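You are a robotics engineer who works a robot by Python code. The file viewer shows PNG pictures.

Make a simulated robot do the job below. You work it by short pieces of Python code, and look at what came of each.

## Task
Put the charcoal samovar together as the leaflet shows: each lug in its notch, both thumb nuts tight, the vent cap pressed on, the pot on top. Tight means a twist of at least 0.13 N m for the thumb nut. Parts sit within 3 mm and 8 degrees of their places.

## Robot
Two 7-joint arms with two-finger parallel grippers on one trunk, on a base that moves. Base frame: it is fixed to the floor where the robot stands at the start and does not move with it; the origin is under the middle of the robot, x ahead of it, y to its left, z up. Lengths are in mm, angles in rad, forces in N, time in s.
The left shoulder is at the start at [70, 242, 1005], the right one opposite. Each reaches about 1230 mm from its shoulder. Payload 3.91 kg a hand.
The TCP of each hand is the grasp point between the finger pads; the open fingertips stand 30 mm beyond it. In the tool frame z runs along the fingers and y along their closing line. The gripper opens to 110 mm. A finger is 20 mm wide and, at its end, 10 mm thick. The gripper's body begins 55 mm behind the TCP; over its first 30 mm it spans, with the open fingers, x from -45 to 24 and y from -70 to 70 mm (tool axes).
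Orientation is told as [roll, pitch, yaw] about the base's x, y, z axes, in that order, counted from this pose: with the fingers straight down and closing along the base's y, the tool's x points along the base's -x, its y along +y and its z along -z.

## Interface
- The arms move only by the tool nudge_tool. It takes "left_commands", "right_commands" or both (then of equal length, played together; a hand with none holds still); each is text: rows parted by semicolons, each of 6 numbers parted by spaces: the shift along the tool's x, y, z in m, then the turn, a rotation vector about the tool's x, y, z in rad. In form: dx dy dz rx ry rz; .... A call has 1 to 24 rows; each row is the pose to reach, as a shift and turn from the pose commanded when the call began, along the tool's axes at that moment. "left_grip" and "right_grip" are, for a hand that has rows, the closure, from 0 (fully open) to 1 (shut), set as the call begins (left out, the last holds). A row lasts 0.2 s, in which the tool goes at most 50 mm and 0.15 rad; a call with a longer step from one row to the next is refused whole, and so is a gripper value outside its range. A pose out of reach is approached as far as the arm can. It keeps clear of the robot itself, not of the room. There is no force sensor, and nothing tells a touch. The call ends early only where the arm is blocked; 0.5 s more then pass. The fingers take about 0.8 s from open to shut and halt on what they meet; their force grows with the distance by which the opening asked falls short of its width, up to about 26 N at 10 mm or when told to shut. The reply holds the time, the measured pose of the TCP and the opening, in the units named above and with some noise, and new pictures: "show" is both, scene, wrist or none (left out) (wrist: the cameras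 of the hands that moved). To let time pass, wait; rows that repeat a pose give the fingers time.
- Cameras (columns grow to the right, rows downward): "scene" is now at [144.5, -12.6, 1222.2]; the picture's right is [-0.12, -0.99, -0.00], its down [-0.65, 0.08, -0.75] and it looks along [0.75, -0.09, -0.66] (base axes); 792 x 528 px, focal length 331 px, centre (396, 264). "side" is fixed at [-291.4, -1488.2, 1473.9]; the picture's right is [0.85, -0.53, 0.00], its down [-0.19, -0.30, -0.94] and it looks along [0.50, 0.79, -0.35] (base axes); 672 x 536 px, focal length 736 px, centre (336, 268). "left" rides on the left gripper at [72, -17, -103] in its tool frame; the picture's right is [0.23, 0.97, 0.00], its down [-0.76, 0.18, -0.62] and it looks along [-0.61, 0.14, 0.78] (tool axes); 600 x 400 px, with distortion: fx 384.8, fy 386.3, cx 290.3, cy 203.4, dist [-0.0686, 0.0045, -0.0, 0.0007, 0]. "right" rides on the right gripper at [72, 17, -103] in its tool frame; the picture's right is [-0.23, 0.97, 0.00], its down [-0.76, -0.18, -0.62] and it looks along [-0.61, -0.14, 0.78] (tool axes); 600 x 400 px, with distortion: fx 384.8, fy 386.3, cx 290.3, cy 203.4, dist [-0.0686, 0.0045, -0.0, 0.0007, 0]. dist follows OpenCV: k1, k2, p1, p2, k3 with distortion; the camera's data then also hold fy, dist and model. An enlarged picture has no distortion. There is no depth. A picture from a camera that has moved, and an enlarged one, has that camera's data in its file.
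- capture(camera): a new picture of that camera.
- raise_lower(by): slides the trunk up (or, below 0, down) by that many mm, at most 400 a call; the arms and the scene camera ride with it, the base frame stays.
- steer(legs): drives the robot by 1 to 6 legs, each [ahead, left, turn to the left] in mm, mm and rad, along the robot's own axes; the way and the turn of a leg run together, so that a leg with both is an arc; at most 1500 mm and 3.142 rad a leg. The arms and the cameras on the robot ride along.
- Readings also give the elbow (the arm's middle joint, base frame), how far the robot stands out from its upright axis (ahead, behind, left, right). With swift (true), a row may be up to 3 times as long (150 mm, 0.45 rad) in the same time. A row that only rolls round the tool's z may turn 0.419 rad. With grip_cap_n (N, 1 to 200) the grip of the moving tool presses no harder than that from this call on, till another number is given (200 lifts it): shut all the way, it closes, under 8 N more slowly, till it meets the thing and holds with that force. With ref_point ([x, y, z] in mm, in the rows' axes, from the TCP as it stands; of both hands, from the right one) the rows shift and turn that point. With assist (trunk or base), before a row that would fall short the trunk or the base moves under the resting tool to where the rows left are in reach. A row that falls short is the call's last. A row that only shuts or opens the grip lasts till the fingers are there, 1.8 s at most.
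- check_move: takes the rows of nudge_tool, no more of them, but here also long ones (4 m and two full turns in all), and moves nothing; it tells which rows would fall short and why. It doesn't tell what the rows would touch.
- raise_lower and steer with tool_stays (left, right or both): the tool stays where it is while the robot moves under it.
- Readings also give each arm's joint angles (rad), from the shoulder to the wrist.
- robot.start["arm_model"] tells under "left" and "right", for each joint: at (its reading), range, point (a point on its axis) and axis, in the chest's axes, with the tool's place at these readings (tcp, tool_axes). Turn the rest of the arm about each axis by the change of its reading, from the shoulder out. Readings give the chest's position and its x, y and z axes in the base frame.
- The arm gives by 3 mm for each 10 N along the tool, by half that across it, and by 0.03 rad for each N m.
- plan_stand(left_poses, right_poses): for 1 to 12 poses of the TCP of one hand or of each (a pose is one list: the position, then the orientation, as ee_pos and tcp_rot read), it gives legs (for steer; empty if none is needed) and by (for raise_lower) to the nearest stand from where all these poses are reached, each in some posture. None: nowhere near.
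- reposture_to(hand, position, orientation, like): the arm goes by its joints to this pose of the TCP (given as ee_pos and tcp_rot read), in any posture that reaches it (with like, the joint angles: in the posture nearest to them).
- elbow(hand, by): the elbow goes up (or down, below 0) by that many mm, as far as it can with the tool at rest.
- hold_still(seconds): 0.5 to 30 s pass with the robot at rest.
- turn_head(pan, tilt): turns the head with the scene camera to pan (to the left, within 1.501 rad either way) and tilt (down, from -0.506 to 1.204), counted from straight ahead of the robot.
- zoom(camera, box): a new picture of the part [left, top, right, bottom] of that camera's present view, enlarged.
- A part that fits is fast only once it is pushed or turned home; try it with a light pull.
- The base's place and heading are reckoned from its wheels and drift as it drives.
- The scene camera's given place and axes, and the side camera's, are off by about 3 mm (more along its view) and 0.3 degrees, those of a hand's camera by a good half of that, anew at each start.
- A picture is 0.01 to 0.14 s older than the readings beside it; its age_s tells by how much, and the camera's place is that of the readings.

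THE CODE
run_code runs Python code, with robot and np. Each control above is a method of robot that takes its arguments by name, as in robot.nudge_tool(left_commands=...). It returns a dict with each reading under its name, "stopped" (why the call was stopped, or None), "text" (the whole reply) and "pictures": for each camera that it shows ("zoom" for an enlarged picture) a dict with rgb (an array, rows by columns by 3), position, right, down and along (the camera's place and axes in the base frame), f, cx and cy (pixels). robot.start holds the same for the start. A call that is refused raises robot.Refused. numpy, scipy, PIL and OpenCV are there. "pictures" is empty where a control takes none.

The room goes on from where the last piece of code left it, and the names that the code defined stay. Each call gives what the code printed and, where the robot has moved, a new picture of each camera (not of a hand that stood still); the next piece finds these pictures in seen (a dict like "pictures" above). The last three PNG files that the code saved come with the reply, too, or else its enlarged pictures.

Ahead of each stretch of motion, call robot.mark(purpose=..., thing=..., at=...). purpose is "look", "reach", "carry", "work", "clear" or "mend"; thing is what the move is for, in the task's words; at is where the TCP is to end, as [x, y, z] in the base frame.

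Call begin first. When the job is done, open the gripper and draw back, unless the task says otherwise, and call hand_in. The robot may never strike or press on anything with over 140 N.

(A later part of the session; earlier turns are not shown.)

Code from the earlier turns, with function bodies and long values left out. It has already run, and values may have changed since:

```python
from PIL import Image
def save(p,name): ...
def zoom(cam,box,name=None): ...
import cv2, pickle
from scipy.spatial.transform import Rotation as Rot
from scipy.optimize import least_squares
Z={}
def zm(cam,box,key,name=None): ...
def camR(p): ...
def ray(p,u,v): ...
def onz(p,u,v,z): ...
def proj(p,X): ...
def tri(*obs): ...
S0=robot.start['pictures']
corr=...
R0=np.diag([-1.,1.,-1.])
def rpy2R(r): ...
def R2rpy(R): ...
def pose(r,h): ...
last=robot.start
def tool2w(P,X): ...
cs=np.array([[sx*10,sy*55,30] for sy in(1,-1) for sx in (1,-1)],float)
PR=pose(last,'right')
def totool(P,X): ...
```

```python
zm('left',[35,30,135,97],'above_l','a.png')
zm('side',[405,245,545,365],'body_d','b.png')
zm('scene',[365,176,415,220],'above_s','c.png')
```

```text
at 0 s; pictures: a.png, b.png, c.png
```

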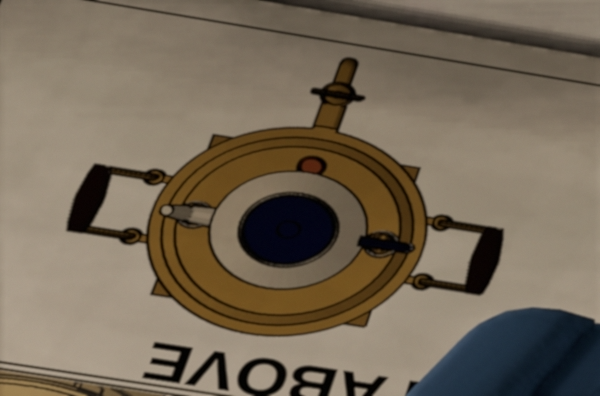

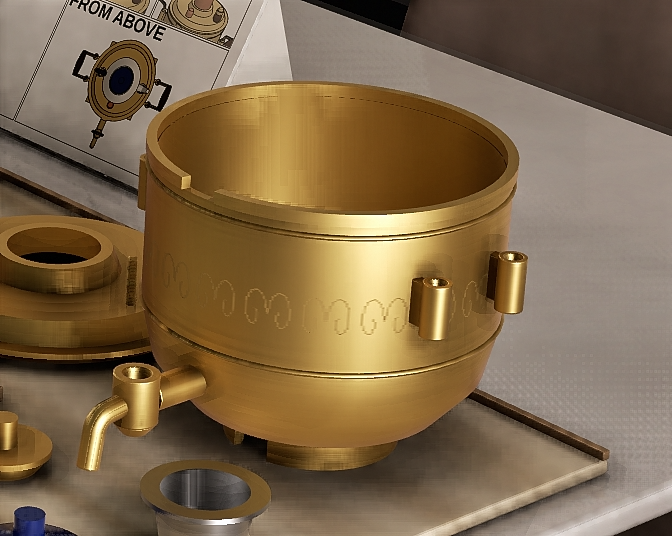

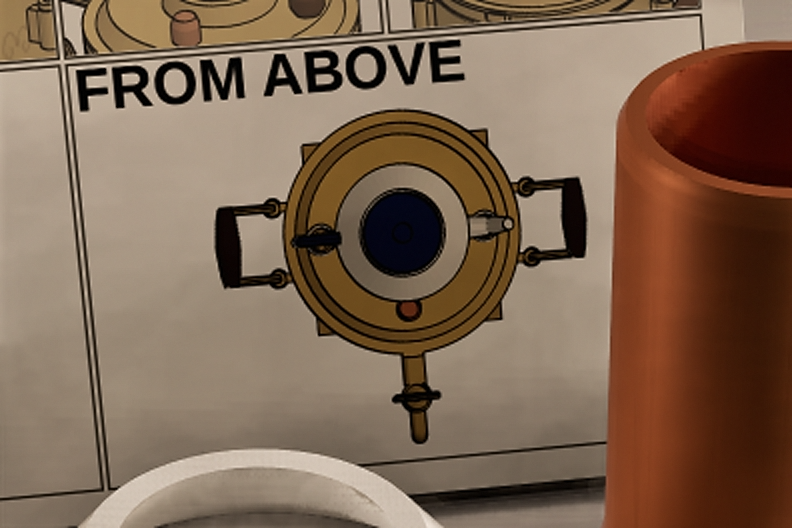

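```python
for k in S0: S0[k]['cam']=k; Z['0'+k]=S0[k]
CAL={k:np.zeros(6) for k in ('scene','side','left','right')}
def cal(p,C=None):
    c=(C or CAL)[p['cam']]; R=camR(p)
    U,_,Vt=np.linalg.svd(R); R=U@Vt
    q=dict(p); q['position']=np.array(p['position'])+R@c[:3]; R=R@Rot.from_rotvec(c[3:]).as_matrix()
    q['right'],q['down'],q['along']=R.T; return q
PL0=pose(robot.start,'left'); PR0=pose(robot.start,'right')
WP={k:list(v) for k,v in corr.items()}
for k in ('base','baseFR','baseFL','crown','lid','vent','strainer','chim'): WP.pop(k)
WP['ab']=[('above_s',402,232),('above_l',289,229),('body_d',121,80)]
WP['ab2']=[('above_s',409,309),('above_l',312,166)]
WP['ab3']=[('above_s',419,441),('above_l',348,60)]
WP['skRF']=[('body_r',70,187),('body_d',436,282)]
WP['skLF']=[('body_r',483,65),('body_s',213,205)]
# tool points: (pose, name, sign, key,u,v)
TP=[]
for key,P,pts in (('fL_s',PL0,[(154,70),(246,69),(466,68),(556,67)]),('fR_s',PR0,[(443,45),(531,44),(742,42),None]),('fR_d',PR0,[(158,148),(200,160),(308,191),(356,204)]),
                  ('0right',PR0,[(558,256),(419,278),(122,321),(25,332)]),('0left',PL0,[(564,337),(466,325),(163,282),(23,259)])):
    for (n,s),uv in zip((('s1',1),('s2',1),('s2',-1),('s1',-1)),pts):
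        if uv: TP.append((P,n,(1,s),key,*uv,1.5))
for key,P,sx,sy,u,v,sg in (('fr1',PR0,1,-1,278,83,3),('fr1',PR0,-1,-1,336,196,3),('fr2',PR0,1,1,138,90,3),('fr2',PR0,-1,1,137,222,3),
    ('fl1',PL0,1,-1,381,117,3),('fl1',PL0,-1,-1,381,252,3),('fl2',PL0,1,1,218,88,3),('fl2',PL0,-1,1,155,201,3),
    ('fR_s',PR0,1,-1,566,481,2),('fR_s',PR0,-1,-1,513,462,2),('fR_d',PR0,1,1,156,420,2),('fR_d',PR0,-1,1,199,413,2),('fL_s',PL0,1,1,251,495,2),('fL_s',PL0,-1,1,269,476,2)):
    TP.append((P,'c',(sx,sy),key,u,v,sg))
cams=list(CAL)
def BA(WP,TP,extra=None,x_extra=None,verbose=True):
    names=list(WP)
    X0=[tri(*[(cal(Z[o[0]]),o[1],o[2]) for o in WP[n]])[0] for n in names]
    x0=np.r_[np.concatenate([CAL[c] for c in cams]),[24,45,-64,25,10,55,30],np.ravel(X0)]
    def un(x):
        C={c:x[6*i:6*i+6] for i,c in enumerate(cams)}; g=x[24:31]
        return C,g,x[31:].reshape(-1,3)
    def res(x):
        C,g,X=un(x); r=[]; cc={}
        def cz(k):
            if k not in cc: cc[k]=cal(Z[k],C)
            return cc[k]
        for c in cams:
            s=(3,0.3) if c in('scene','side') else (1.8,0.18)
            r+=list(C[c][:3]/s[0]/np.array([1,1,1.5]))+list(C[c][3:]/np.radians(s[1]))
        r+=[(g[0]-24)/1,(g[4]-10)/0.7,(g[5]-55)/0.7,(g[6]-30)/0.7]
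        for n,Xi in zip(names,X):
            for o in WP[n]: r+=list((proj(cz(o[0]),Xi)[0]-o[1:3])/(o[3] if len(o)>3 else 1.5))
        for P,n,(sx,sy),key,u,v,sg in TP:
            t={'s1':[g[0],sy*g[1],g[2]],'s2':[g[0],sy*g[3],g[2]],'c':[sx*g[4],sy*g[5],g[6]]}[n]
            r+=list((proj(cz(key),tool2w(P,t))[0]-(u,v))/sg)
        return np.array(r)
    s=least_squares(res,x0,x_scale='jac',loss='soft_l1')
    C,g,X=un(s.x)
    if verbose:
        for c in cams: print(c,C[c][:3],np.degrees(C[c][3:]))
        print(g, 'rms',np.sqrt(np.mean(s.fun**2)),'max',np.abs(s.fun).max())
        for n,Xi in zip(names,X): print(n,Xi.round(1))
    return C,dict(zip(names,X)),s
C,W,s=BA(WP,TP)
print(s.fun[28:].round(1))
```

```text
scene [-2.564 -1.146  0.452] [-0.172 -0.353 -0.545]
side [-1.204  0.853  6.65 ] [ 0.015  0.074 -0.113]
left [-1.025  0.451  1.372] [ 0.023 -0.071  0.058]
right [1.182 0.343 0.349] [-0.087 -0.106 -0.132]
[ 23.527  45.86  -64.324  25.183   9.642  55.945  29.954] rms 0.39565698259297555 max 1.8169644992738376
pan [489.9  92.  779.4]
peg1 [521.5  22.3 789.1]
peg2 [524.9 -27.4 789.2]
peg3 [527.  -62.1 789.2]
grate [ 575.2 -221.7  776.8]
damper [ 576.3 -368.6  783.5]
knob1 [ 504.3 -256.4  776.9]
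knob2 [ 577.1 -118.5  776.9]
potlid [ 524.  -456.8  786.6]
tap [ 606.6 -426.8  822.8]
ventpost [ 658.6 -233.6  787.5]
studL [ 708.2 -171.   805.9]
studR [ 716.4 -290.2  805.1]
ab [878.7 -79.3 803.7]
ab2 [871.1 -79.9 789.8]
ab3 [857.4 -80.9 766.3]
skRF [ 704.5 -513.4  877.3]
skLF [ 692.2 -327.9  878.3]
[ 0.  -0.1 -0.1  0.1 -0.   0.   0.1 -0.1 -0.   0.2  0.2 -0.2  0.  -0.2 -0.2  0.2  0.  -0.1 -0.1  0.1  0.  -0.1 -0.1  0.1 -0.   0.   0.  -0.  -0.   0.5  0.2
 -0.3 -0.   0.2  0.2 -0.2 -0.  -0.2 -0.1  0.1 -0.  -0.2 -0.1  0.2  0.   0.1  0.1 -0.1  0.   0.6  0.3 -0.5 -0.6  0.1 -0.4 -0.   0.4  0.1 -0.3  0.2 -0.3  0.1
  0.9 -0.5  0.9 -0.2 -0.1  0.2 -0.2  0.1 -0.1 -0.1 -0.1 -0.1  0.5 -0.1  0.1  0.1  0.2 -0.2 -0.3  0.   0.1  0.  -0.1  0.  -0.2 -0.2 -0.5  0.1  0.1  0.2  0.7
 -0.  -0.2  0.  -0.  -0.4  0.3  0.   0.1 -0.2 -0.   0.5  0.4  0.2 -0.1  0.1  0.2 -0.1 -0.1 -0.2 -0.2  0.2  0.1 -0.2 -0.1  0.  -0.2  0.2 -0.1  0.3  0.2  0.3
 -1.3  0.2 -0.  -0.5  1.   0.4 -0.6 -0.6 -1.   0.4 -0.  -0.3 -0.1  0.1 -0.5  0.2]
at 0 s; pictures: none, as the robot has not moved
```

```python
CAL.update(C)
from scipy.ndimage import map_coordinates, gaussian_filter
def circ(c,r,a=None,n=120,R=None):
    a=np.linspace(0,2*np.pi,n,endpoint=False) if a is None else np.asarray(a,float)
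    L=np.c_[r*np.cos(a),r*np.sin(a),0*a]
    if R is not None: L=L@R.T
    return np.array(c,float)+L
def cdist(q,c,r,uv,R=None):
    # signed pixel distance of points uv to the projected circle
    n=np.array([0,0,1.]) if R is None else R[:,2]
    uv=np.atleast_2d(uv).astype(float); P=proj(q,circ(c,r,n=720,R=R))
    i=np.argmin(((uv[:,None]-P[None])**2).sum(2),1)
    t=P[(i+1)%720]-P[i-1]; t/=np.linalg.norm(t,axis=1)[:,None]+1e-9
    d=uv-P[i]; return d[:,0]*t[:,1]-d[:,1]*t[:,0]
def edges(key,c,r,w=5,arc=(0,360),n=90,R=None,sig=0.8,thr=3):
    p=Z[key]; q=cal(p); im=gaussian_filter(np.asarray(p['rgb'],float),(sig,sig,0))
    a=np.radians(np.linspace(arc[0],arc[1],n,endpoint=False))
    P=proj(q,circ(c,r,a,R=R)); T=proj(q,circ(c,r,a+0.01,R=R))-P; T/=np.linalg.norm(T,axis=1)[:,None]
    N=np.c_[T[:,1],-T[:,0]]; s=np.arange(-w-1,w+1.01,0.25); out=[]
    H,Wd=im.shape[:2]
    for Pi,Ni,Ti in zip(P,N,T):
        if not(w+3<Pi[0]<Wd-w-3 and w+3<Pi[1]<H-w-3): continue
        pr=0
        for tt in(-1,0,1):
            xy=Pi+s[:,None]*Ni+tt*Ti
            pr=pr+np.stack([map_coordinates(im[...,ch],[xy[:,1]-0.5*PIX,xy[:,0]-0.5*PIX],order=1) for ch in range(3)],1)/3
        g=np.linalg.norm(pr[8:]-pr[:-8],axis=1)/2; ss=s[4:-4]
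        j=np.argmax(g)
        if g[j]>thr and 0<j<len(g)-1: out.append(Pi+ss[j]*Ni)
    return np.array(out).reshape(-1,2)
PIX=0
def fitc(obs,c,r,fix='',R=None,fs=0.7):
    # obs: {key: uv}; fix may hold x,y,z,r
    x0=np.r_[c,r].astype(float); fr=[i for i,n in enumerate('xyzr') if n not in fix]
    qs={k:cal(Z[k]) for k in obs}
    def res(x):
        y=x0.copy(); y[fr]=x
        return np.concatenate([cdist(qs[k],y[:3],y[3],uv,R) for k,uv in obs.items() if len(uv)])
    s=least_squares(res,x0[fr],loss='cauchy',f_scale=fs,diff_step=None,x_scale=1.0)
    y=x0.copy(); y[fr]=s.x; return y,float(np.median(np.abs(s.fun))),len(s.fun)
def autoc(keys,c,r,fix='',ws=(5,3,2),arcs={},R=None,**kw):
    y=np.r_[c,r].astype(float)
    for w in ws:
        obs={k:edges(k,y[:3],y[3],w,arcs.get(k,(0,360)),R=R,**kw) for k in keys}
        y,m,n=fitc(obs,y[:3],y[3],fix,R)
    return y,round(m,2),n
def draw(key,curves=(),pts=(),name='a.png',crop=None,sc=1):
    p=Z[key]; q=cal(p); im=np.ascontiguousarray(np.asarray(p['rgb']).astype(np.uint8)); off=np.zeros(2)
    if crop: im=np.ascontiguousarray(im[crop[1]:crop[3],crop[0]:crop[2]]); off=np.array(crop[:2])
    if sc!=1: im=cv2.resize(im,None,fx=sc,fy=sc,interpolation=cv2.INTER_CUBIC)
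    cols=[(0,255,255),(255,0,255),(0,255,0),(255,60,60),(255,255,255),(80,120,255)]
    f=lambda X:(((proj(q,X)-off+0.5)*sc-0.5)*16).astype(np.int32)
    for i,cv in enumerate(curves):
        for u in f(cv): cv2.circle(im,(int(u[0]),int(u[1])),12,cols[i%6],-1,cv2.LINE_AA,4)
    for X in pts:
        u=f(X)[0]; cv2.drawMarker(im,(int(u[0]/16),int(u[1]/16)),(255,0,0),cv2.MARKER_CROSS,9,1)
    if name: Image.fromarray(im).save(name)
    return im
def CC(y,n=72): return circ(y[:3],y[3],n=n)
def seg(a,b,n=15): return np.linspace(np.array(a,float),np.array(b,float),n)
# base top, inner rim edge
y,m,n=fitc({'base_s':[(228,158),(262,194),(315,199),(400,169),(439,117),(410,76),(360,68),(280,96)],'base_d':[(270,170),(336,192),(401,169),(336,149)]},[620,186,837],34); print(y,m)
bi,m,n=autoc(['base_s','base_d'],y[:3],y[3],ws=(3,2)); print(bi,m,n)
y,m,n=fitc({'body_s':[(209,101),(260,56),(330,47),(450,73),(546,148),(520,181),(400,192),(270,153)],'body_d':[(160,137),(300,88),(440,105),(507,163),(440,204),(330,211),(230,193)],'body_r':[(100,205),(150,65),(400,25),(475,140),(420,283),(270,360),(150,315)]},[725,-420,895],84); print(y,m)
ri,m,n=autoc(['body_s','body_d','body_r'],y[:3],y[3],ws=(3,2)); print(ri,m,n)
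ro,m,n=autoc(['body_s','body_d','body_r'],ri[:3],ri[3]+4.5,ws=(3,2)); print(ro,m,n)
so,m,n=fitc({'body_r':[(188,112),(252,49),(318,110),(252,183),(207,165),(300,163)]},[ri[0],ri[1],800],38,fix='xy'); print(so,m)
draw('base_s',[CC(bi)],name='a.png');draw('body_r',[CC(ri),CC(ro),CC(so)],name='b.png');draw('body_d',[CC(ri),CC(ro)],name='c.png');
```

```text
[620.721 188.125 836.067  30.009] 0.3893749037811235
[620.504 188.243 836.644  29.814] 0.03 175
[ 723.896 -419.539  907.261   80.327] 1.4564059985878752
[ 723.695 -419.629  908.65    81.132] 0.45 236
[ 723.906 -419.529  908.596   86.263] 0.46 237
[ 723.695 -419.629  787.146   37.047] 1.1037577040120177
at 0 s; pictures: a.png, b.png, c.png
```

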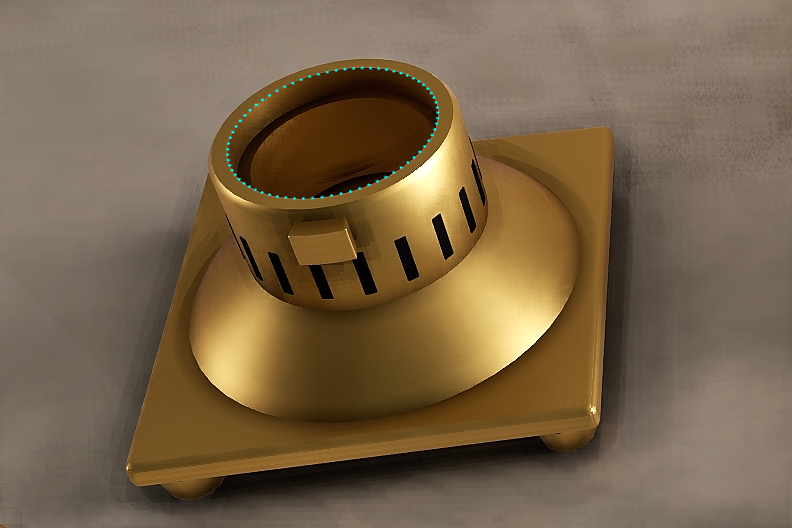

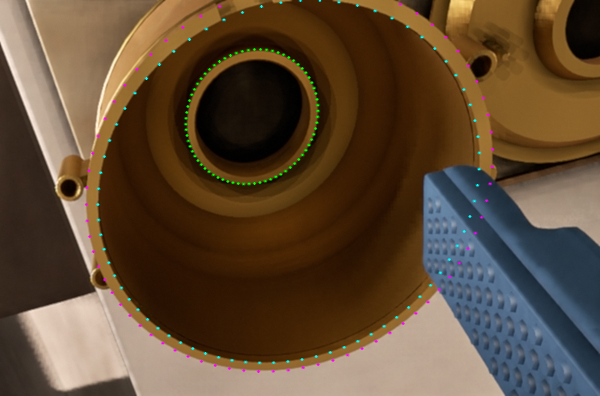

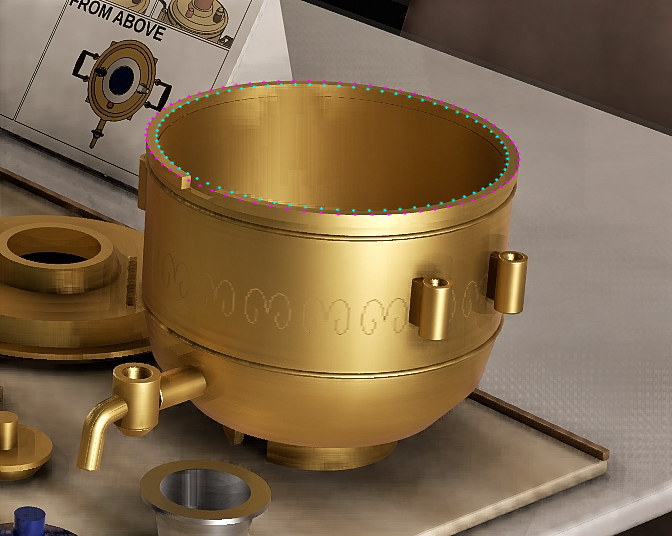

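```python
M={}
def man(name,obs,c,r,fix='',auto=True,arcs={},ws=(2,2)):
    y,m,n=fitc(obs,c,r,fix,fs=2)
    if auto:
        y2,m2,n2=autoc(list(obs),y[:3],y[3],fix,ws=ws,arcs=arcs)
        print(name,y.round(1),round(m,2),'->',y2.round(2),m2,n2); y=y2
    else: print(name,y.round(1),round(m,2))
    M[name]=y; return y
man('pan_out',{'A_s':[(94,320),(130,245),(200,222),(277,275),(245,340),(170,372),(110,352)],'A_d':[(61,154),(119,174),(179,153),(150,134),(85,135)]},[490,92,765],25)
man('pan_post',{'A_s':[(155,267),(180,246),(200,262),(176,282)],'A_d':[(105,121),(132,121),(119,126),(119,116)]},[490,92,779],6)
man('grate_out',{'B_s':[(85,222),(110,180),(160,169),(240,200),(268,255),(240,292),(195,300),(115,268)],'B_d':[(141,226),(218,259),(294,226),(180,200),(255,200)]},[575,-222,762],30)
man('grate_post',{'B_s':[(163,200),(181,189),(203,204),(186,215)],'B_d':[(202,192),(234,192),(218,198),(218,186)]},[575,-222,777],6)
man('gask_out',{'B_s':[(274,175),(300,132),(360,118),(470,155),(518,225),(490,272),(430,285),(320,248)],'B_d':[(227,277),(331,234),(436,278),(331,321)]},[577,-295,770],40)
man('gask_in',{'B_s':[(296,180),(315,146),(365,132),(455,163),(495,222),(470,257),(420,268),(335,238)],'B_d':[(245,277),(331,243),(417,278),(331,313)]},[577,-295,770],32)
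man('damp_out',{'B_s':[(541,165),(560,139),(595,132),(670,162),(691,200),(670,226),(630,231),(565,203)],'B_d':[(388,360),(454,388),(519,360),(420,336),(490,337)]},[576,-368,770],25)
man('damp_post',{'B_s':[(607,147),(626,136),(650,153),(630,164)],'B_d':[(436,321),(473,321),(454,329),(454,313)]},[576,-368,783],7)
man('chim_out',{'P_s':[(401,62),(450,40),(506,70),(457,92),(420,45),(490,88)],'P_d':[(232,69),(275,56),(318,69),(275,82)]},[644,-113,952],24)
man('crown_out',{'P_s':[(105,380),(140,325),(220,306),(295,330),(323,375),(290,428),(215,450),(130,422)],'P_d':[(55,247),(135,215),(217,246),(135,277)]},[618,-10,822],46)
man('lidhole',{'L_s':[(332,200),(360,175),(400,170),(450,187),(468,215),(445,242),(405,249),(350,228)],'B_d':[(458,87),(521,66),(585,90),(521,114)]},[712,-230,792],25)
man('lidcol',{'L_s':[(316,200),(345,170),(400,161),(460,180),(485,218),(458,250),(405,261),(338,235)],'B_d':[(443,87),(521,60),(600,90),(521,122)]},[712,-230,792],31)
man('str_out',{'C_s':[(393,100),(410,74),(460,65),(550,93),(590,145),(570,172),(520,179),(430,148)],'C_d':[(336,267),(424,228),(513,268),(424,308)]},[593,-493,795],32)
man('str_in',{'C_s':[(424,105),(440,84),(470,80),(535,101),(560,135),(545,155),(510,159),(450,138)],'C_d':[(363,267),(424,240),(485,268),(424,296)]},[593,-493,795],22)
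man('plid_knob',{'C_s':[(480,293),(500,282),(533,302),(512,313)],'C_d':[(167,300),(210,300),(188,291),(188,309)]},[524,-457,786],8)
man('pot_out',{'P_s':[(200,215),(225,190),(265,183),(310,196),(323,217),(300,243),(258,252),(215,238)],'P_d':[(335,201),(365,206),(382,217),(365,229),(335,233)]},[735,-35,830],29)
draw('B_s',[CC(M[k]) for k in ('grate_out','gask_out','gask_in','damp_out')],name='a.png')
draw('P_s',[CC(M[k]) for k in ('chim_out','crown_out','pot_out','lidhole','lidcol')],name='b.png')
draw('B_d',[CC(M[k]) for k in ('grate_out','gask_out','gask_in','damp_out','lidhole','lidcol')],name='c.png');
```

```text
pan_out [490.5  92.5 764.9  25. ] 0.52 -> [490.09  92.39 765.45  24.87] 0.03 150
pan_post [489.9  92.1 779.3   6. ] 0.2 -> [490.12  92.37 779.33   6.01] 0.24 166
grate_out [ 575.3 -222.   762.5   29.2] 0.69 -> [ 575.04 -221.88  762.9    29.11] 0.27 156
grate_post [ 575.2 -221.7  776.9    6.1] 0.53 -> [ 575.02 -221.9   776.87    5.99] 0.25 168
gask_out [ 576.6 -294.   769.8   38.3] 0.78 -> [ 576.55 -293.73  769.8    38.38] 0.25 175
gask_in [ 576.5 -293.9  769.9   31.2] 0.61 -> [ 576.54 -293.76  769.83   31.15] 0.23 172
damp_out [ 576.4 -369.2  769.2   23.1] 0.52 -> [ 576.3  -368.7   769.71   23.12] 0.31 162
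damp_post [ 576.2 -368.7  783.5    6.6] 0.21 -> [ 576.23 -368.78  783.66    6.51] 0.24 171
chim_out [ 645.5 -113.9  952.4   21.6] 0.92 -> [ 645.51 -113.08  952.73   21.33] 0.45 144
crown_out [618.   -9.8 822.7  47.9] 0.88 -> [618.35  -9.35 823.3   47.82] 0.17 164
lidhole [ 712.6 -230.6  791.4   24.4] 0.67 -> [ 712.43 -230.28  791.06   24.68] 0.24 180
lidcol [ 712.5 -230.8  791.1   30.5] 0.68 -> [ 712.4  -230.27  791.04   30.91] 0.25 174
str_out [ 594.2 -492.4  794.9   29.2] 0.35 -> [ 594.04 -492.67  795.01   28.93] 0.26 177
str_in [ 594.1 -492.7  795.2   20.2] 0.58 -> [ 594.07 -492.62  795.02   20.1 ] 0.25 179
plid_knob [ 523.9 -456.9  786.6    7.1] 0.89 -> [ 523.88 -457.03  786.46    6.92] 0.25 169
pot_out [735.4 -39.  825.6  30.6] 0.86 -> [735.31 -38.94 825.36  30.91] 0.04 139
at 0 s; pictures: a.png, b.png, c.png
```

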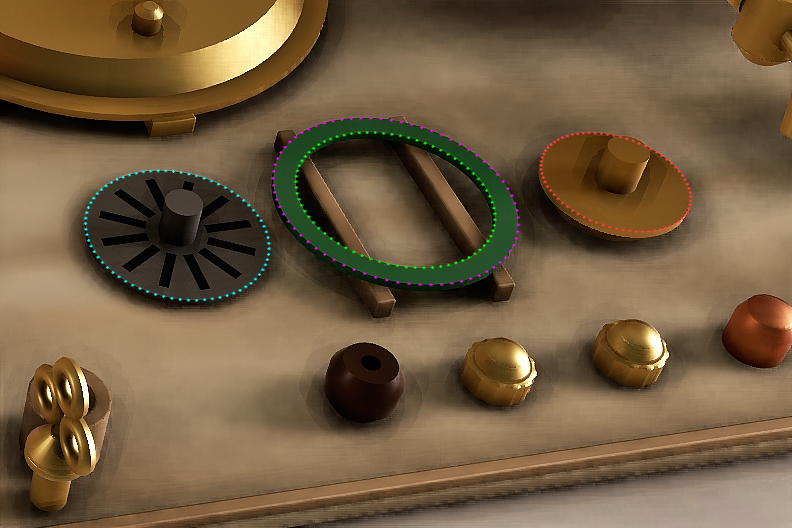

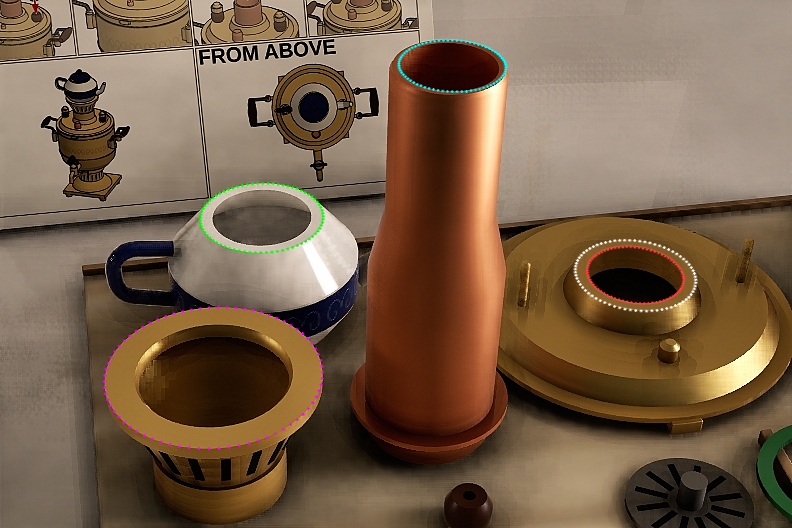

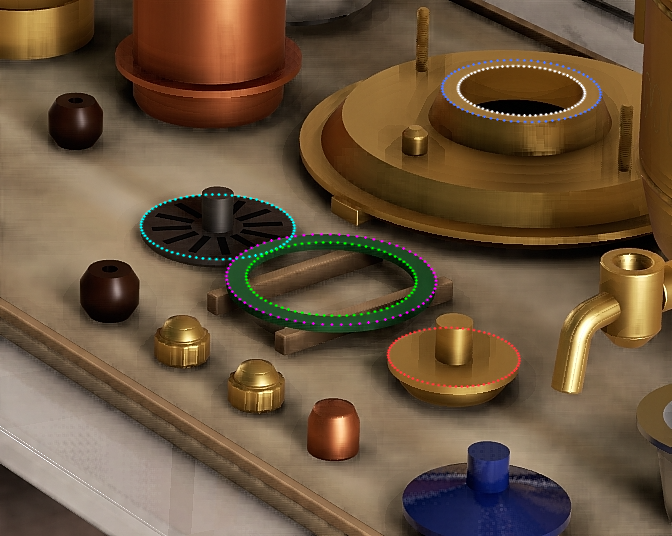

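```python
PIX=1
def rect(key,o,ex,ey,xr,yr,sc,grid=10,name=None,lab=(0,0)):
    # plane o + x*ex + y*ey, y up
    p=Z[key]; q=cal(p)
    xs=np.arange(xr[0],xr[1],1/sc); ys=np.arange(yr[1],yr[0],-1/sc)
    X,Y=np.meshgrid(xs,ys); Pw=np.array(o,float)+X.reshape(-1,1)*np.array(ex)+Y.reshape(-1,1)*np.array(ey)
    uv=(proj(q,Pw)-0.5).astype(np.float32).reshape(*X.shape,2)
    im=cv2.remap(np.asarray(p['rgb']).astype(np.uint8),uv[...,0],uv[...,1],cv2.INTER_CUBIC)
    if grid:
        ov=im.copy()
        for x in np.arange(np.ceil(xr[0]/grid)*grid,xr[1],grid):
            u=int(round((x-xr[0])*sc)); cv2.line(ov,(u,0),(u,im.shape[0]),(0,255,255),1)
        for y in np.arange(np.ceil(yr[0]/grid)*grid,yr[1],grid):
            v=int(round((yr[1]-y)*sc)); cv2.line(ov,(0,v),(im.shape[1],v),(0,255,255),1)
        im=cv2.addWeighted(im,0.75,ov,0.25,0)
        for x in np.arange(np.ceil(xr[0]/grid)*grid,xr[1],grid):
            cv2.putText(im,'%g'%x,(int((x-xr[0])*sc)-8,10),0,0.33,(255,255,255),1,cv2.LINE_AA)
        for y in np.arange(np.ceil(yr[0]/grid)*grid,yr[1],grid):
            cv2.putText(im,'%g'%y,(0,int((yr[1]-y)*sc)+3),0,0.33,(255,255,255),1,cv2.LINE_AA)
    if name: Image.fromarray(im).save(name)
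    return im
def prof(key,c,xr,zr,sc,grid=10,name=None):
    q=cal(Z[key]); d=np.r_[np.array(c[:2])-q['position'][:2],0]; d/=np.linalg.norm(d)
    return rect(key,[c[0],c[1],0],[d[1],-d[0],0],[0,0,1],xr,zr,sc,grid,name)
def tile(ims,name,axis=1):
    if axis==1:
        h=max(i.shape[0] for i in ims); im=np.concatenate([np.pad(i,((0,h-i.shape[0]),(0,4),(0,0))) for i in ims],1)
    else:
        w=max(i.shape[1] for i in ims); im=np.concatenate([np.pad(i,((0,4),(0,w-i.shape[1]),(0,0))) for i in ims],0)
    if name: Image.fromarray(im).save(name)
    return im
tile([prof('base_d',bi,(-70,70),(735,855),5),prof('A_d',M['pan_post'],(-35,35),(740,790),5)],'a.png')
prof('body_d',ri,(-150,110),(735,945),4,name='b.png')
tile([prof('P_d',M['chim_out'],(-50,50),(740,970),4),prof('P_d',M['crown_out'],(-60,60),(740,850),4),prof('P_d',M['pot_out'],(-20,80),(740,850),4)],'c.png');
```

```text
at 0 s; pictures: a.png, b.png, c.png
```

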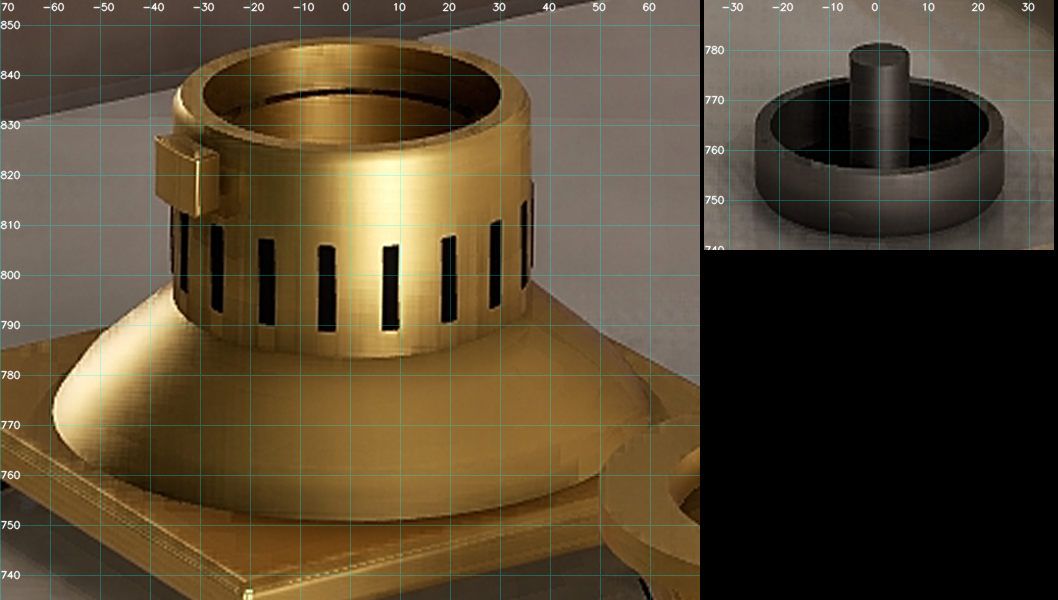

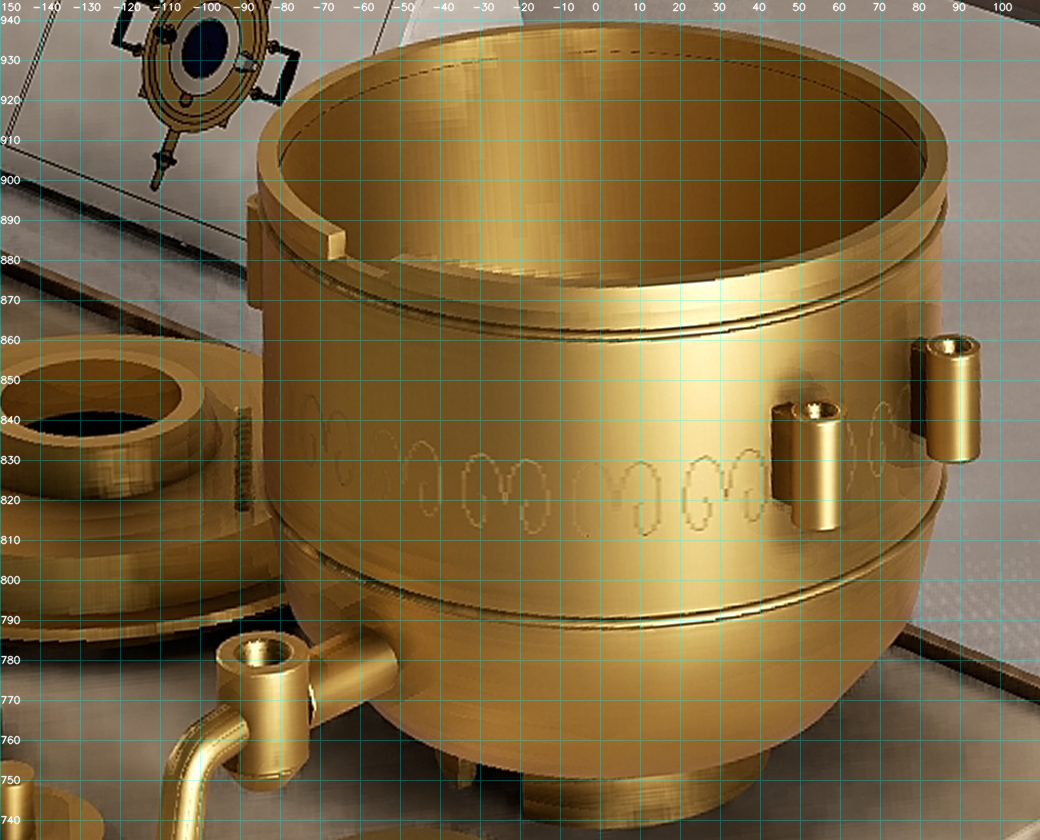

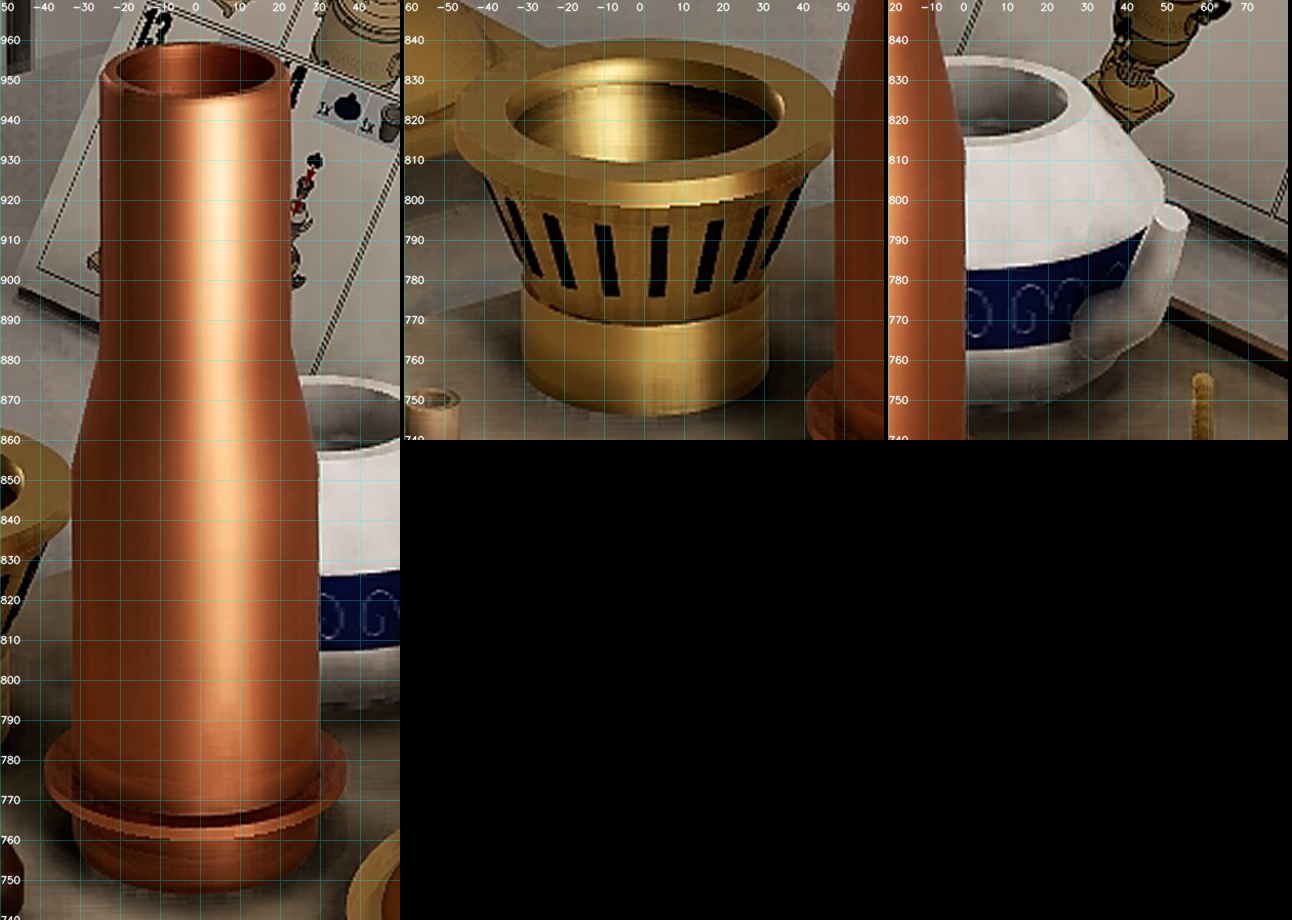

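```python
zm('side',[405,95,535,224],'gR_d')
def box(P,c,h,Rb=np.eye(3)):
    out=[]
    for ax in range(3):
        for s1 in(-1,1):
            for s2 in(-1,1):
                a=np.zeros(3);a[(ax+1)%3]=s1*h[(ax+1)%3];a[(ax+2)%3]=s2*h[(ax+2)%3];b=a.copy();a[ax]=-h[ax];b[ax]=h[ax]
                out.append(tool2w(P,np.array(c)+seg(a,b,20)@Rb.T))
    return np.vstack(out)
Rc=PR0[1].T@camR(S0['right']); print(Rc)
pc=totool(PR0,S0['right']['position'])[0]; print(pc)
draw('gR_d',[box(PR0,[0,0,-64],[24,58,9]),box(PR0,[0,0,-90],[24,58,17]),box(PR0,pc-Rc[:,2]*13,[13,13,13],Rc)],[S0['right']['position']],name='a.png',sc=2)
y,m,n=fitc({'base_s':[(319,196),(333,186),(350,179),(370,174),(390,172)]},[bi[0],bi[1],790],26,fix='xyr'); print('floor',y,m)
y,m,n=fitc({'base_s':[(250,175),(270,132),(310,106),(355,96),(400,99),(432,116)]},[bi[0],bi[1],826],26,fix='xy'); print('ledge inner',y,m)
y,m,n=fitc({'base_s':[(238,170),(262,128),(310,99),(355,91),(400,94)]},[bi[0],bi[1],826],29.8,fix='xyr'); print('ledge outer',y,m)
tile([prof('B_d',M['lidhole'],(-95,55),(735,830),6)],'b.png');
```

```text
[[-0.228 -0.762 -0.606]
 [ 0.974 -0.179 -0.14 ]
 [-0.002 -0.622  0.783]]
[  72.882   15.176 -102.958]
floor [620.504 188.243 836.826  26.   ] 2.511274528083934
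ledge inner [620.504 188.243 826.641  28.425] 0.7270948956526702
ledge outer [620.504 188.243 827.604  29.8  ] 1.0276073648567858
at 0 s; pictures: a.png, b.png
```

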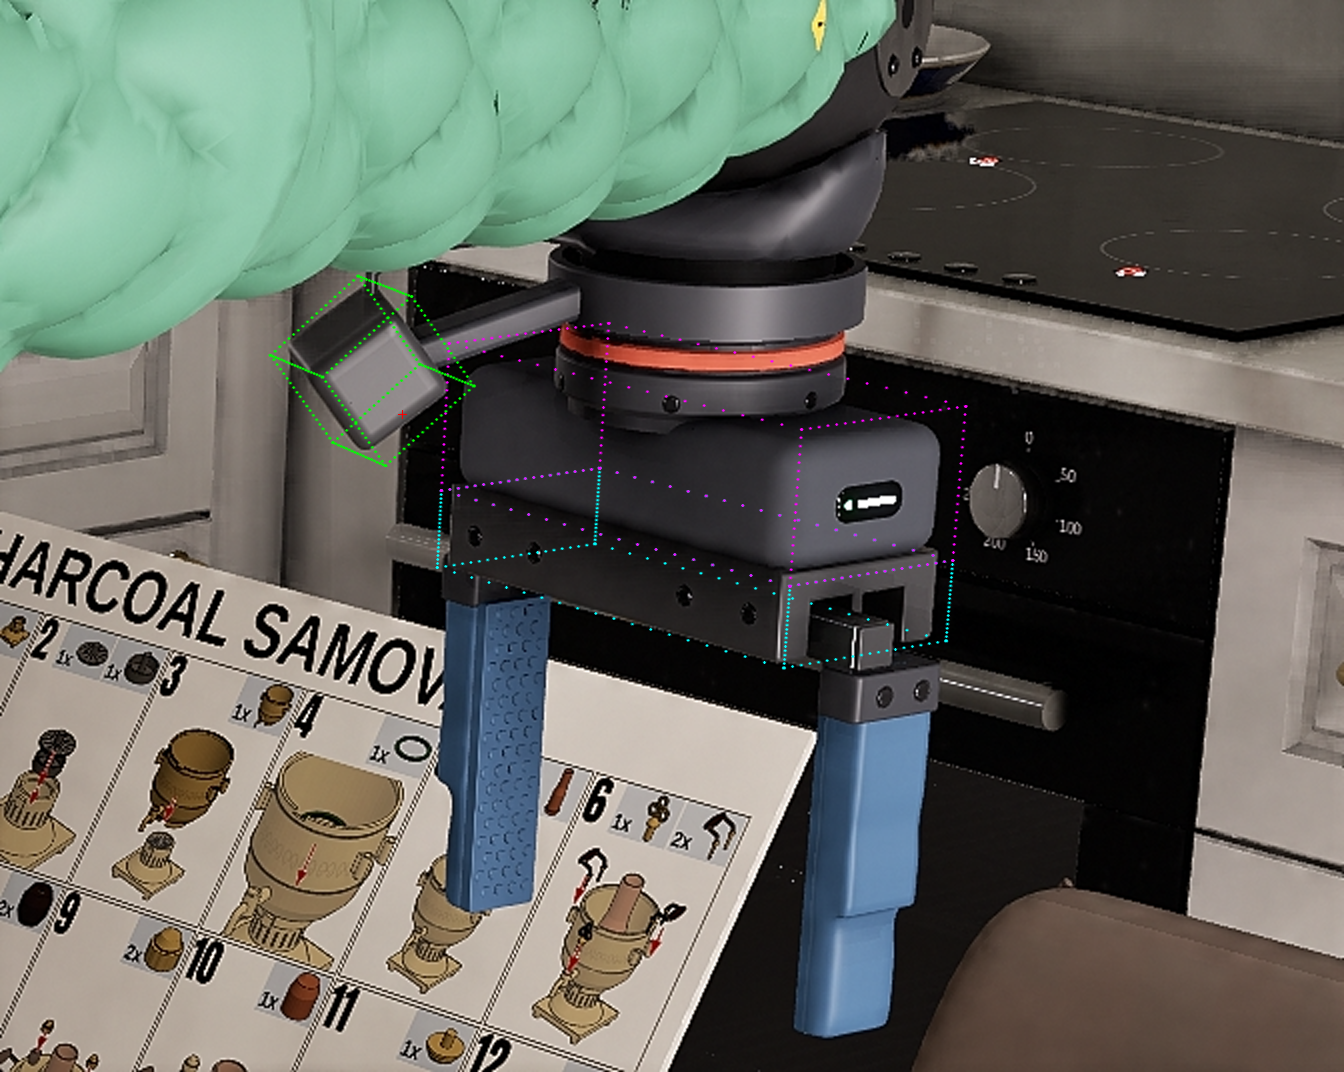

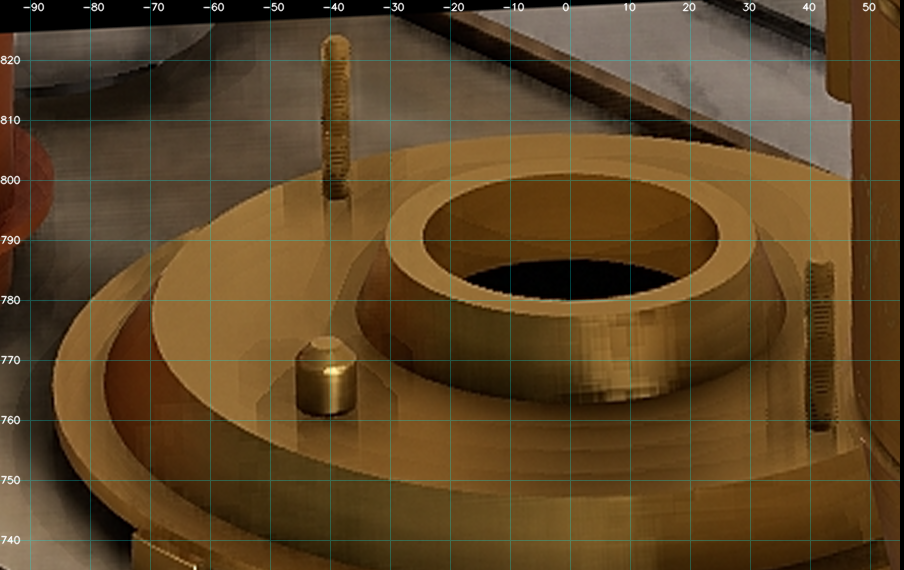

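```python
import time
AM=robot.start['arm_model']
def chest(r): return np.array(r['chest position'],float),np.array(r['chest axes'],float).T
def fk(h,q,ch):
    m=AM[h]; R=np.eye(3); t=np.zeros(3); pts=[]; axs=[]
    for i in range(7):
        p=np.array(m['point'][i]); a=np.array(m['axis'][i]); a=a/np.linalg.norm(a)
        pts.append(R@p+t); axs.append(R@a)
        Ri=Rot.from_rotvec(a*(q[i]-m['at'][i])).as_matrix()
        t=R@(p-Ri@p)+t; R=R@Ri
    P=R@np.array(m['tcp'])+t; Rt=R@np.array(m['tool_axes']).T
    c,A=ch
    return c+A@P,A@Rt,np.array(pts)@A.T+c,np.array(axs)@A.T
for h in('left','right'):
    P,R,pts,_=fk(h,robot.start[h+'_joint angles'],chest(robot.start)); print(P,R2rpy(R),pts[3],pts[5])
y,m,n=fitc({'base_s':[(319,196),(333,186),(350,179),(370,174),(390,172)]},[bi[0],bi[1],775],26,fix='xyr',fs=30); print('floor',y,m)
y,m,n=fitc({'base_s':[(319,196),(333,186),(350,179),(370,174),(390,172)]},[bi[0],bi[1],785],26,fix='xy',fs=30); print('floor',y,m)
print(robot.plan_stand(left_poses=[[490,92,795,0,0,0],[620,188,1200,0,0,0],[724,-337,900,0,0,0],[735,-39,830,0,0,0]],right_poses=[[524,-457,800,0,0,0],[620,188,1220,0,0,0],[724,-502,900,0,0,0],[620,105,980,0,0,0]]))
def rows_txt(P0,poses):
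    return '; '.join(' '.join('%.5f'%v for v in np.r_[(p-P0[0])@P0[1]/1000,Rot.from_matrix(P0[1].T@R).as_rotvec()]) for p,R in poses)
def Rz(a): return Rot.from_rotvec([0,0,a]).as_matrix()
def Ry(a): return Rot.from_rotvec([0,a,0]).as_matrix()
def Rx(a): return Rot.from_rotvec([a,0,0]).as_matrix()
def D(yaw=0.): return Rz(yaw)@R0
print(robot.check_move(left_commands=rows_txt(PL0,[(np.array(p,float),D()) for p in ([490,92,900],[490,92,800],[620,188,900],[620,188,1200],[724,-337,1000])]))['text'])
print(robot.check_move(right_commands=rows_txt(PR0,[(np.array(p,float),D()) for p in ([575,-222,900],[575,-222,790],[620,-50,1000],[620,188,900],[620,188,1220])]))['text'])
```

```text
[ 757.621  126.301 1111.608] [-0.001 -0.007  0.001] [ 532.637  516.26  1080.865] [ 756.155  126.445 1301.537]
[ 644.013 -466.224 1111.929] [-0.001 -0.007  0.001] [ 186.584 -671.957 1315.169] [ 642.641 -466.027 1301.859]
floor [620.504 188.243 835.877  26.   ] 4.966181358521454
floor [620.504 188.243 800.527  21.228] 0.2458334470272091
{'stopped': None, 'text': 'legs: [[75.0, 0.0, 0.0]]\nby: 100.0', 'legs': [[75.0, 0.0, 0.0]], 'by': 100.0, 'pictures': {}}
every row is in reach
right hand would fall short: row 4, 5 (row 4: joint 1, 2 at its end (1 is at the shoulder); short by 225.0 mm and 0.0 rad; another posture of the arm reaches the last pose; with assist the robot looks for a place from which the rows are in reach)
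at 0 s; pictures: scene, side
```

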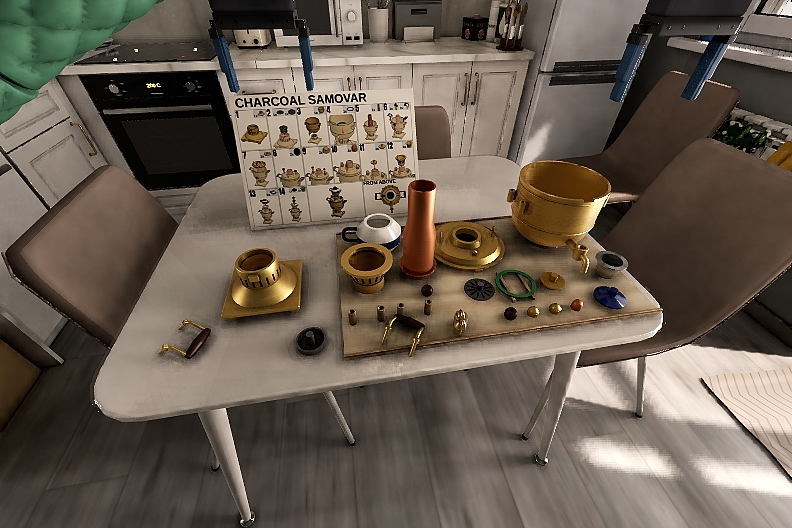

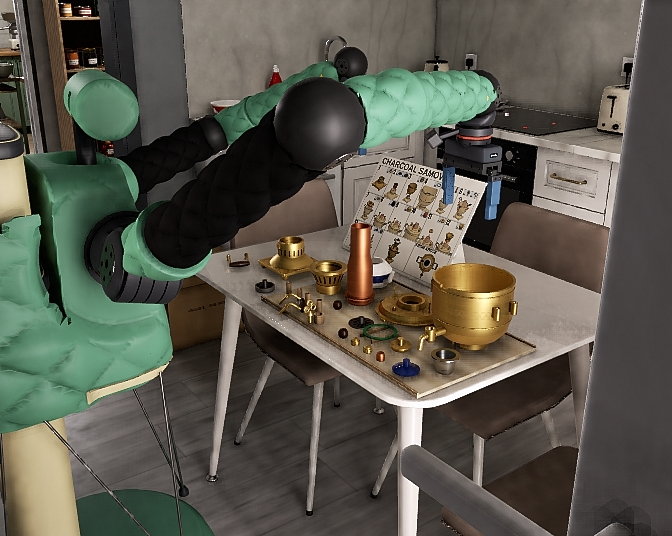

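```python
def chfix(r,dz=0.):
    c,A=chest(r); A=Ry(0.0072)@A; return c+np.array([8.6,-1,dz]),A
for h in('left','right'):
    P,R,pts,_=fk(h,robot.start[h+'_joint angles'],chfix(robot.start)); print(P,R2rpy(R),pts[3],pts[5])
RNG=np.array(AM['left']['range'])
def ik(h,P,R,q0,ch,ez=None,wq=0.0):
    def res(q):
        p,Rt,pts,_=fk(h,q,ch)
        r=list((p-P))+list(300*Rot.from_matrix(Rt@R.T).as_rotvec())+list(wq*(q-q0))
        if ez is not None: r.append(0.05*(pts[3][2]-ez))
        return r
    s=least_squares(res,np.clip(q0,RNG[:,0]+1e-3,RNG[:,1]-1e-3),bounds=(RNG[:,0],RNG[:,1]))
    p,Rt,pts,_=fk(h,s.x,ch)
    return s.x,np.linalg.norm(s.fun[:6]),pts
qL=np.array(robot.start['left_joint angles']); 
qR=np.array([1.9,0.6,1.4,1.7,1.4,1.5,0.])
for dz in (0,150,250):
  ch=chfix(robot.start,dz); print('dz',dz)
  for h,q0,ps in (('left',qL,[[490,92,800],[620,188,1200],[724,-337,890],[620,271,960],[560,420,1050]]),('right',qR,[[575,-222,800],[524,-457,800],[724,-502,890],[620,188,850],[620,188,1200]])):
    for p in ps:
        q,e,pts=ik(h,np.array(p,float),D(),q0,ch,ez=1130+dz)
        print(h,p,q.round(2),round(e,1),pts[3].round(0))
```

```text
[ 766.972  125.301 1106.22 ] [-0.001 -0.     0.001] [ 541.772  515.26  1077.097] [ 766.873  125.445 1296.155]
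[ 653.369 -467.224 1107.358] [-0.001  0.     0.001] [ 197.416 -672.957 1313.886] [ 653.365 -467.027 1297.293]
dz 0
left [490, 92, 800] [ 1.91  0.72 -1.95  2.42 -1.53  1.28 -1.49] 0.0 [ 490.  573. 1130.]
left [620, 188, 1200] [ 1.95  0.79 -1.26  1.9  -1.09  2.01 -1.88] 0.1 [ 452.  602. 1163.]
left [724, -337, 890] [ 1.83 -0.11 -1.74  1.31 -1.28  1.45 -1.75] 0.0 [ 598.  145. 1130.]
left [620, 271, 960] [ 2.04  1.05 -1.8   2.15 -1.29  1.59 -2.07] 0.0 [ 352.  693. 1130.]
left [560, 420, 1050] [ 2.47  1.3  -2.06  2.14 -1.18  1.76 -2.32] 0.0 [ 204.  754. 1130.]
right [575, -222, 800] [ 2.39 -0.4   2.57  2.25  1.25  0.94  1.81] 124.1 [ 451.  -51. 1349.]
right [524, -457, 800] [ 2.22 -0.4   2.27  2.3   1.33  0.91  1.54] 0.7 [ 501.  -58. 1291.]
right [724, -502, 890] [ 2.07 -0.4   2.03  1.82  1.18  1.24  1.9 ] 0.6 [ 538.  -63. 1230.]
right [620, 188, 850] [ 1.59 -0.4   2.57  0.03  0.77  2.01  3.  ] 401.7 [586. -51. 980.]
right [620, 188, 1200] [ 1.86  0.09 -1.15  1.56 -1.27  2.01 -1.54] 0.2 [ 596. -260. 1169.]
dz 150
left [490, 92, 800] [ 1.9   0.54 -2.33  2.36 -1.8   0.97 -1.36] 0.0 [ 541.  497. 1280.]
left [620, 188, 1200] [ 1.91  0.89 -1.48  2.08 -1.21  1.77 -1.9 ] 0.0 [ 428.  637. 1280.]
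left [724, -337, 890] [ 1.85 -0.2  -2.08  1.31 -1.13  1.13 -1.8 ] 0.0 [ 588.  101. 1280.]
left [620, 271, 960] [ 2.05  1.01 -2.14  2.2  -1.46  1.3  -2.04] 0.0 [ 368.  683. 1280.]
left [560, 420, 1050] [ 2.6   1.3  -2.51  2.24 -1.35  1.47 -2.33] 0.0 [ 192.  757. 1280.]
right [575, -222, 800] [ 2.07 -0.4   2.57  2.18  1.56  0.9   1.62] 122.6 [ 539.  -51. 1368.]
right [524, -457, 800] [ 1.89 -0.4   2.28  2.24  1.7   0.94  1.36] 0.0 [ 571.  -58. 1289.]
right [724, -502, 890] [ 1.86 -0.39  2.06  1.82  1.39  1.15  1.82] 0.0 [ 577.  -67. 1280.]
right [620, 188, 850] [ 1.36 -0.4   2.57  0.03  0.77  1.83  3.  ] 383.9 [ 567.  -51. 1015.]
right [620, 188, 1200] [ 1.9  -0.4   2.57  0.03  0.82  2.01  3.  ] 391.2 [ 569.  -51. 1285.]
dz 250
left [490, 92, 800] [ 1.87  0.33 -2.57  2.26 -1.99  0.72 -1.16] 0.0 [ 585.  395. 1377.]
left [620, 188, 1200] [ 1.95  0.91 -1.72  2.15 -1.3   1.57 -1.91] 0.0 [ 418.  646. 1380.]
left [724, -337, 890] [ 1.89 -0.35 -2.38  1.26 -0.86  0.88 -1.91] 0.0 [ 563.   30. 1380.]
left [620, 271, 960] [ 2.02  0.93 -2.34  2.17 -1.58  1.09 -2.  ] 0.0 [ 402.  659. 1380.]
left [560, 420, 1050] [ 2.44  1.3  -2.57  2.26 -1.51  1.33 -2.3 ] 0.1 [ 210.  757. 1359.]
right [575, -222, 800] [ 1.87 -0.4   2.57  2.07  1.71  0.88  1.56] 118.3 [ 573.  -51. 1371.]
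right [524, -457, 800] [ 1.87 -0.21  2.51  2.15  1.84  0.69  1.21] 0.0 [ 599. -152. 1380.]
right [724, -502, 890] [ 1.86 -0.28  2.28  1.77  1.38  0.91  1.81] 0.0 [ 593. -123. 1380.]
right [620, 188, 850] [ 1.22 -0.4   2.57  0.03  0.76  1.67  3.  ] 358.2 [ 542.  -51. 1048.]
right [620, 188, 1200] [ 1.74 -0.4   2.57  0.03  0.8   2.01  3.  ] 401.2 [ 584.  -51. 1307.]
at 0 s; pictures: none, as the robot has not moved
```

```python
qN=np.array([1.9,0.6,-1.8,1.9,1.8,-1.3,1.4])
ch=chfix(robot.start,150)
for p in [[575,-222,1050],[575,-222,800],[524,-457,800],[724,-502,890],[620,188,850],[620,188,1200],[490,-70,790]]:
    q,e,pts=ik('right',np.array(p,float),D(),qN,ch,ez=1270); print(p,q.round(2),round(e,1),pts[3].round(0))
LOG=[]
def upd(r):
    global last
    last=r; LOG.append({k:v for k,v in r.items() if k!='pictures'})
    return r
def show(r=None):
    r=r or last
    if r.get('stopped'): print('STOPPED',r['stopped'])
    for h in('left','right'):
        print(h,r[h+'_ee_pos'],r[h+'_tcp_rot'],'w',r[h+'_gripper_width'],'q',np.round(r[h+'_joint angles'],2),'el',r[h+'_elbow'])
    print('t',r['clock'],'chest',r['chest position'],r['robot x, y, heading'])
robot.mark(purpose='reach',thing='ash pan',at=[490,92,797])
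upd(robot.raise_lower(by=150,tool_stays='both')); show(); print(last['text'])
```

```text
[575, -222, 1050] [ 1.98  1.01 -1.83  2.28  1.78 -1.5   1.24] 0.0 [ 378. -681. 1270.]
[575, -222, 800] [ 1.95  0.81 -2.4   2.24  1.43 -0.99  1.36] 0.0 [ 453. -619. 1270.]
[524, -457, 800] [ 2.15  1.4  -2.57  2.24  1.36 -1.18  0.84] 0.2 [ 191. -773. 1189.]
[724, -502, 890] [ 2.14  1.11 -2.45  1.82  1.73 -1.17  0.57] 0.0 [ 314. -718. 1270.]
[620, 188, 850] [ 1.82  0.08 -2.05  1.81  1.72 -1.08  1.63] 0.0 [ 609. -256. 1270.]
[620, 188, 1200] [ 1.78  0.17 -1.34  1.73  1.81 -1.8   1.62] 0.0 [ 607. -298. 1270.]
[490, -70, 790] [ 1.87  0.49 -2.31  2.33  1.33 -0.97  1.83] 0.0 [ 557. -472. 1270.]
left [767.3, 124.6, 1105.3] [0.002, 0.002, 0.0] w 110.0 q [ 1.54  0.65 -1.25  1.79 -1.54  1.87 -2.01] el [522.0, 542.0, 1151.5]
right [652.8, -466.4, 1104.9] [0.001, 0.001, 0.001] w 110.1 q [-0.37  2.13  0.35  1.99  2.02 -1.29  0.56] el [211.9, -694.8, 1418.8]
t 2.9 chest [9.4, -1.9, 1153.0] [3.2, 0.1, -0.004]
clock: 2.9
left_ee_pos: [767.3, 124.6, 1105.3]
left_tcp_rot: [0.002, 0.002, 0.0]
left_gripper_width: 110.0
left_joint angles: [1.539, 0.653, -1.251, 1.787, -1.536, 1.868, -2.007]
left_elbow: [522.0, 542.0, 1151.5]
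right_ee_pos: [652.8, -466.4, 1104.9]
right_tcp_rot: [0.001, 0.001, 0.001]
right_gripper_width: 110.1
right_joint angles: [-0.374, 2.135, 0.347, 1.986, 2.023, -1.292, 0.557]
right_elbow: [211.9, -694.8, 1418.8]
trunk travel left (down, up): [-600.0, 340.0]
robot x, y, heading: [3.2, 0.1, -0.004]
stands out: [827.0, 270.0, 632.0, 795.0]
chest position: [9.4, -1.9, 1153.0]
chest axes: [[1.0, 0.0, -0.0088], [0.0, 1.0, 0.0019], [0.0088, -0.0019, 1.0]]
head pan, tilt: [-0.122, 0.71]
at 3 s; pictures: scene, side
```

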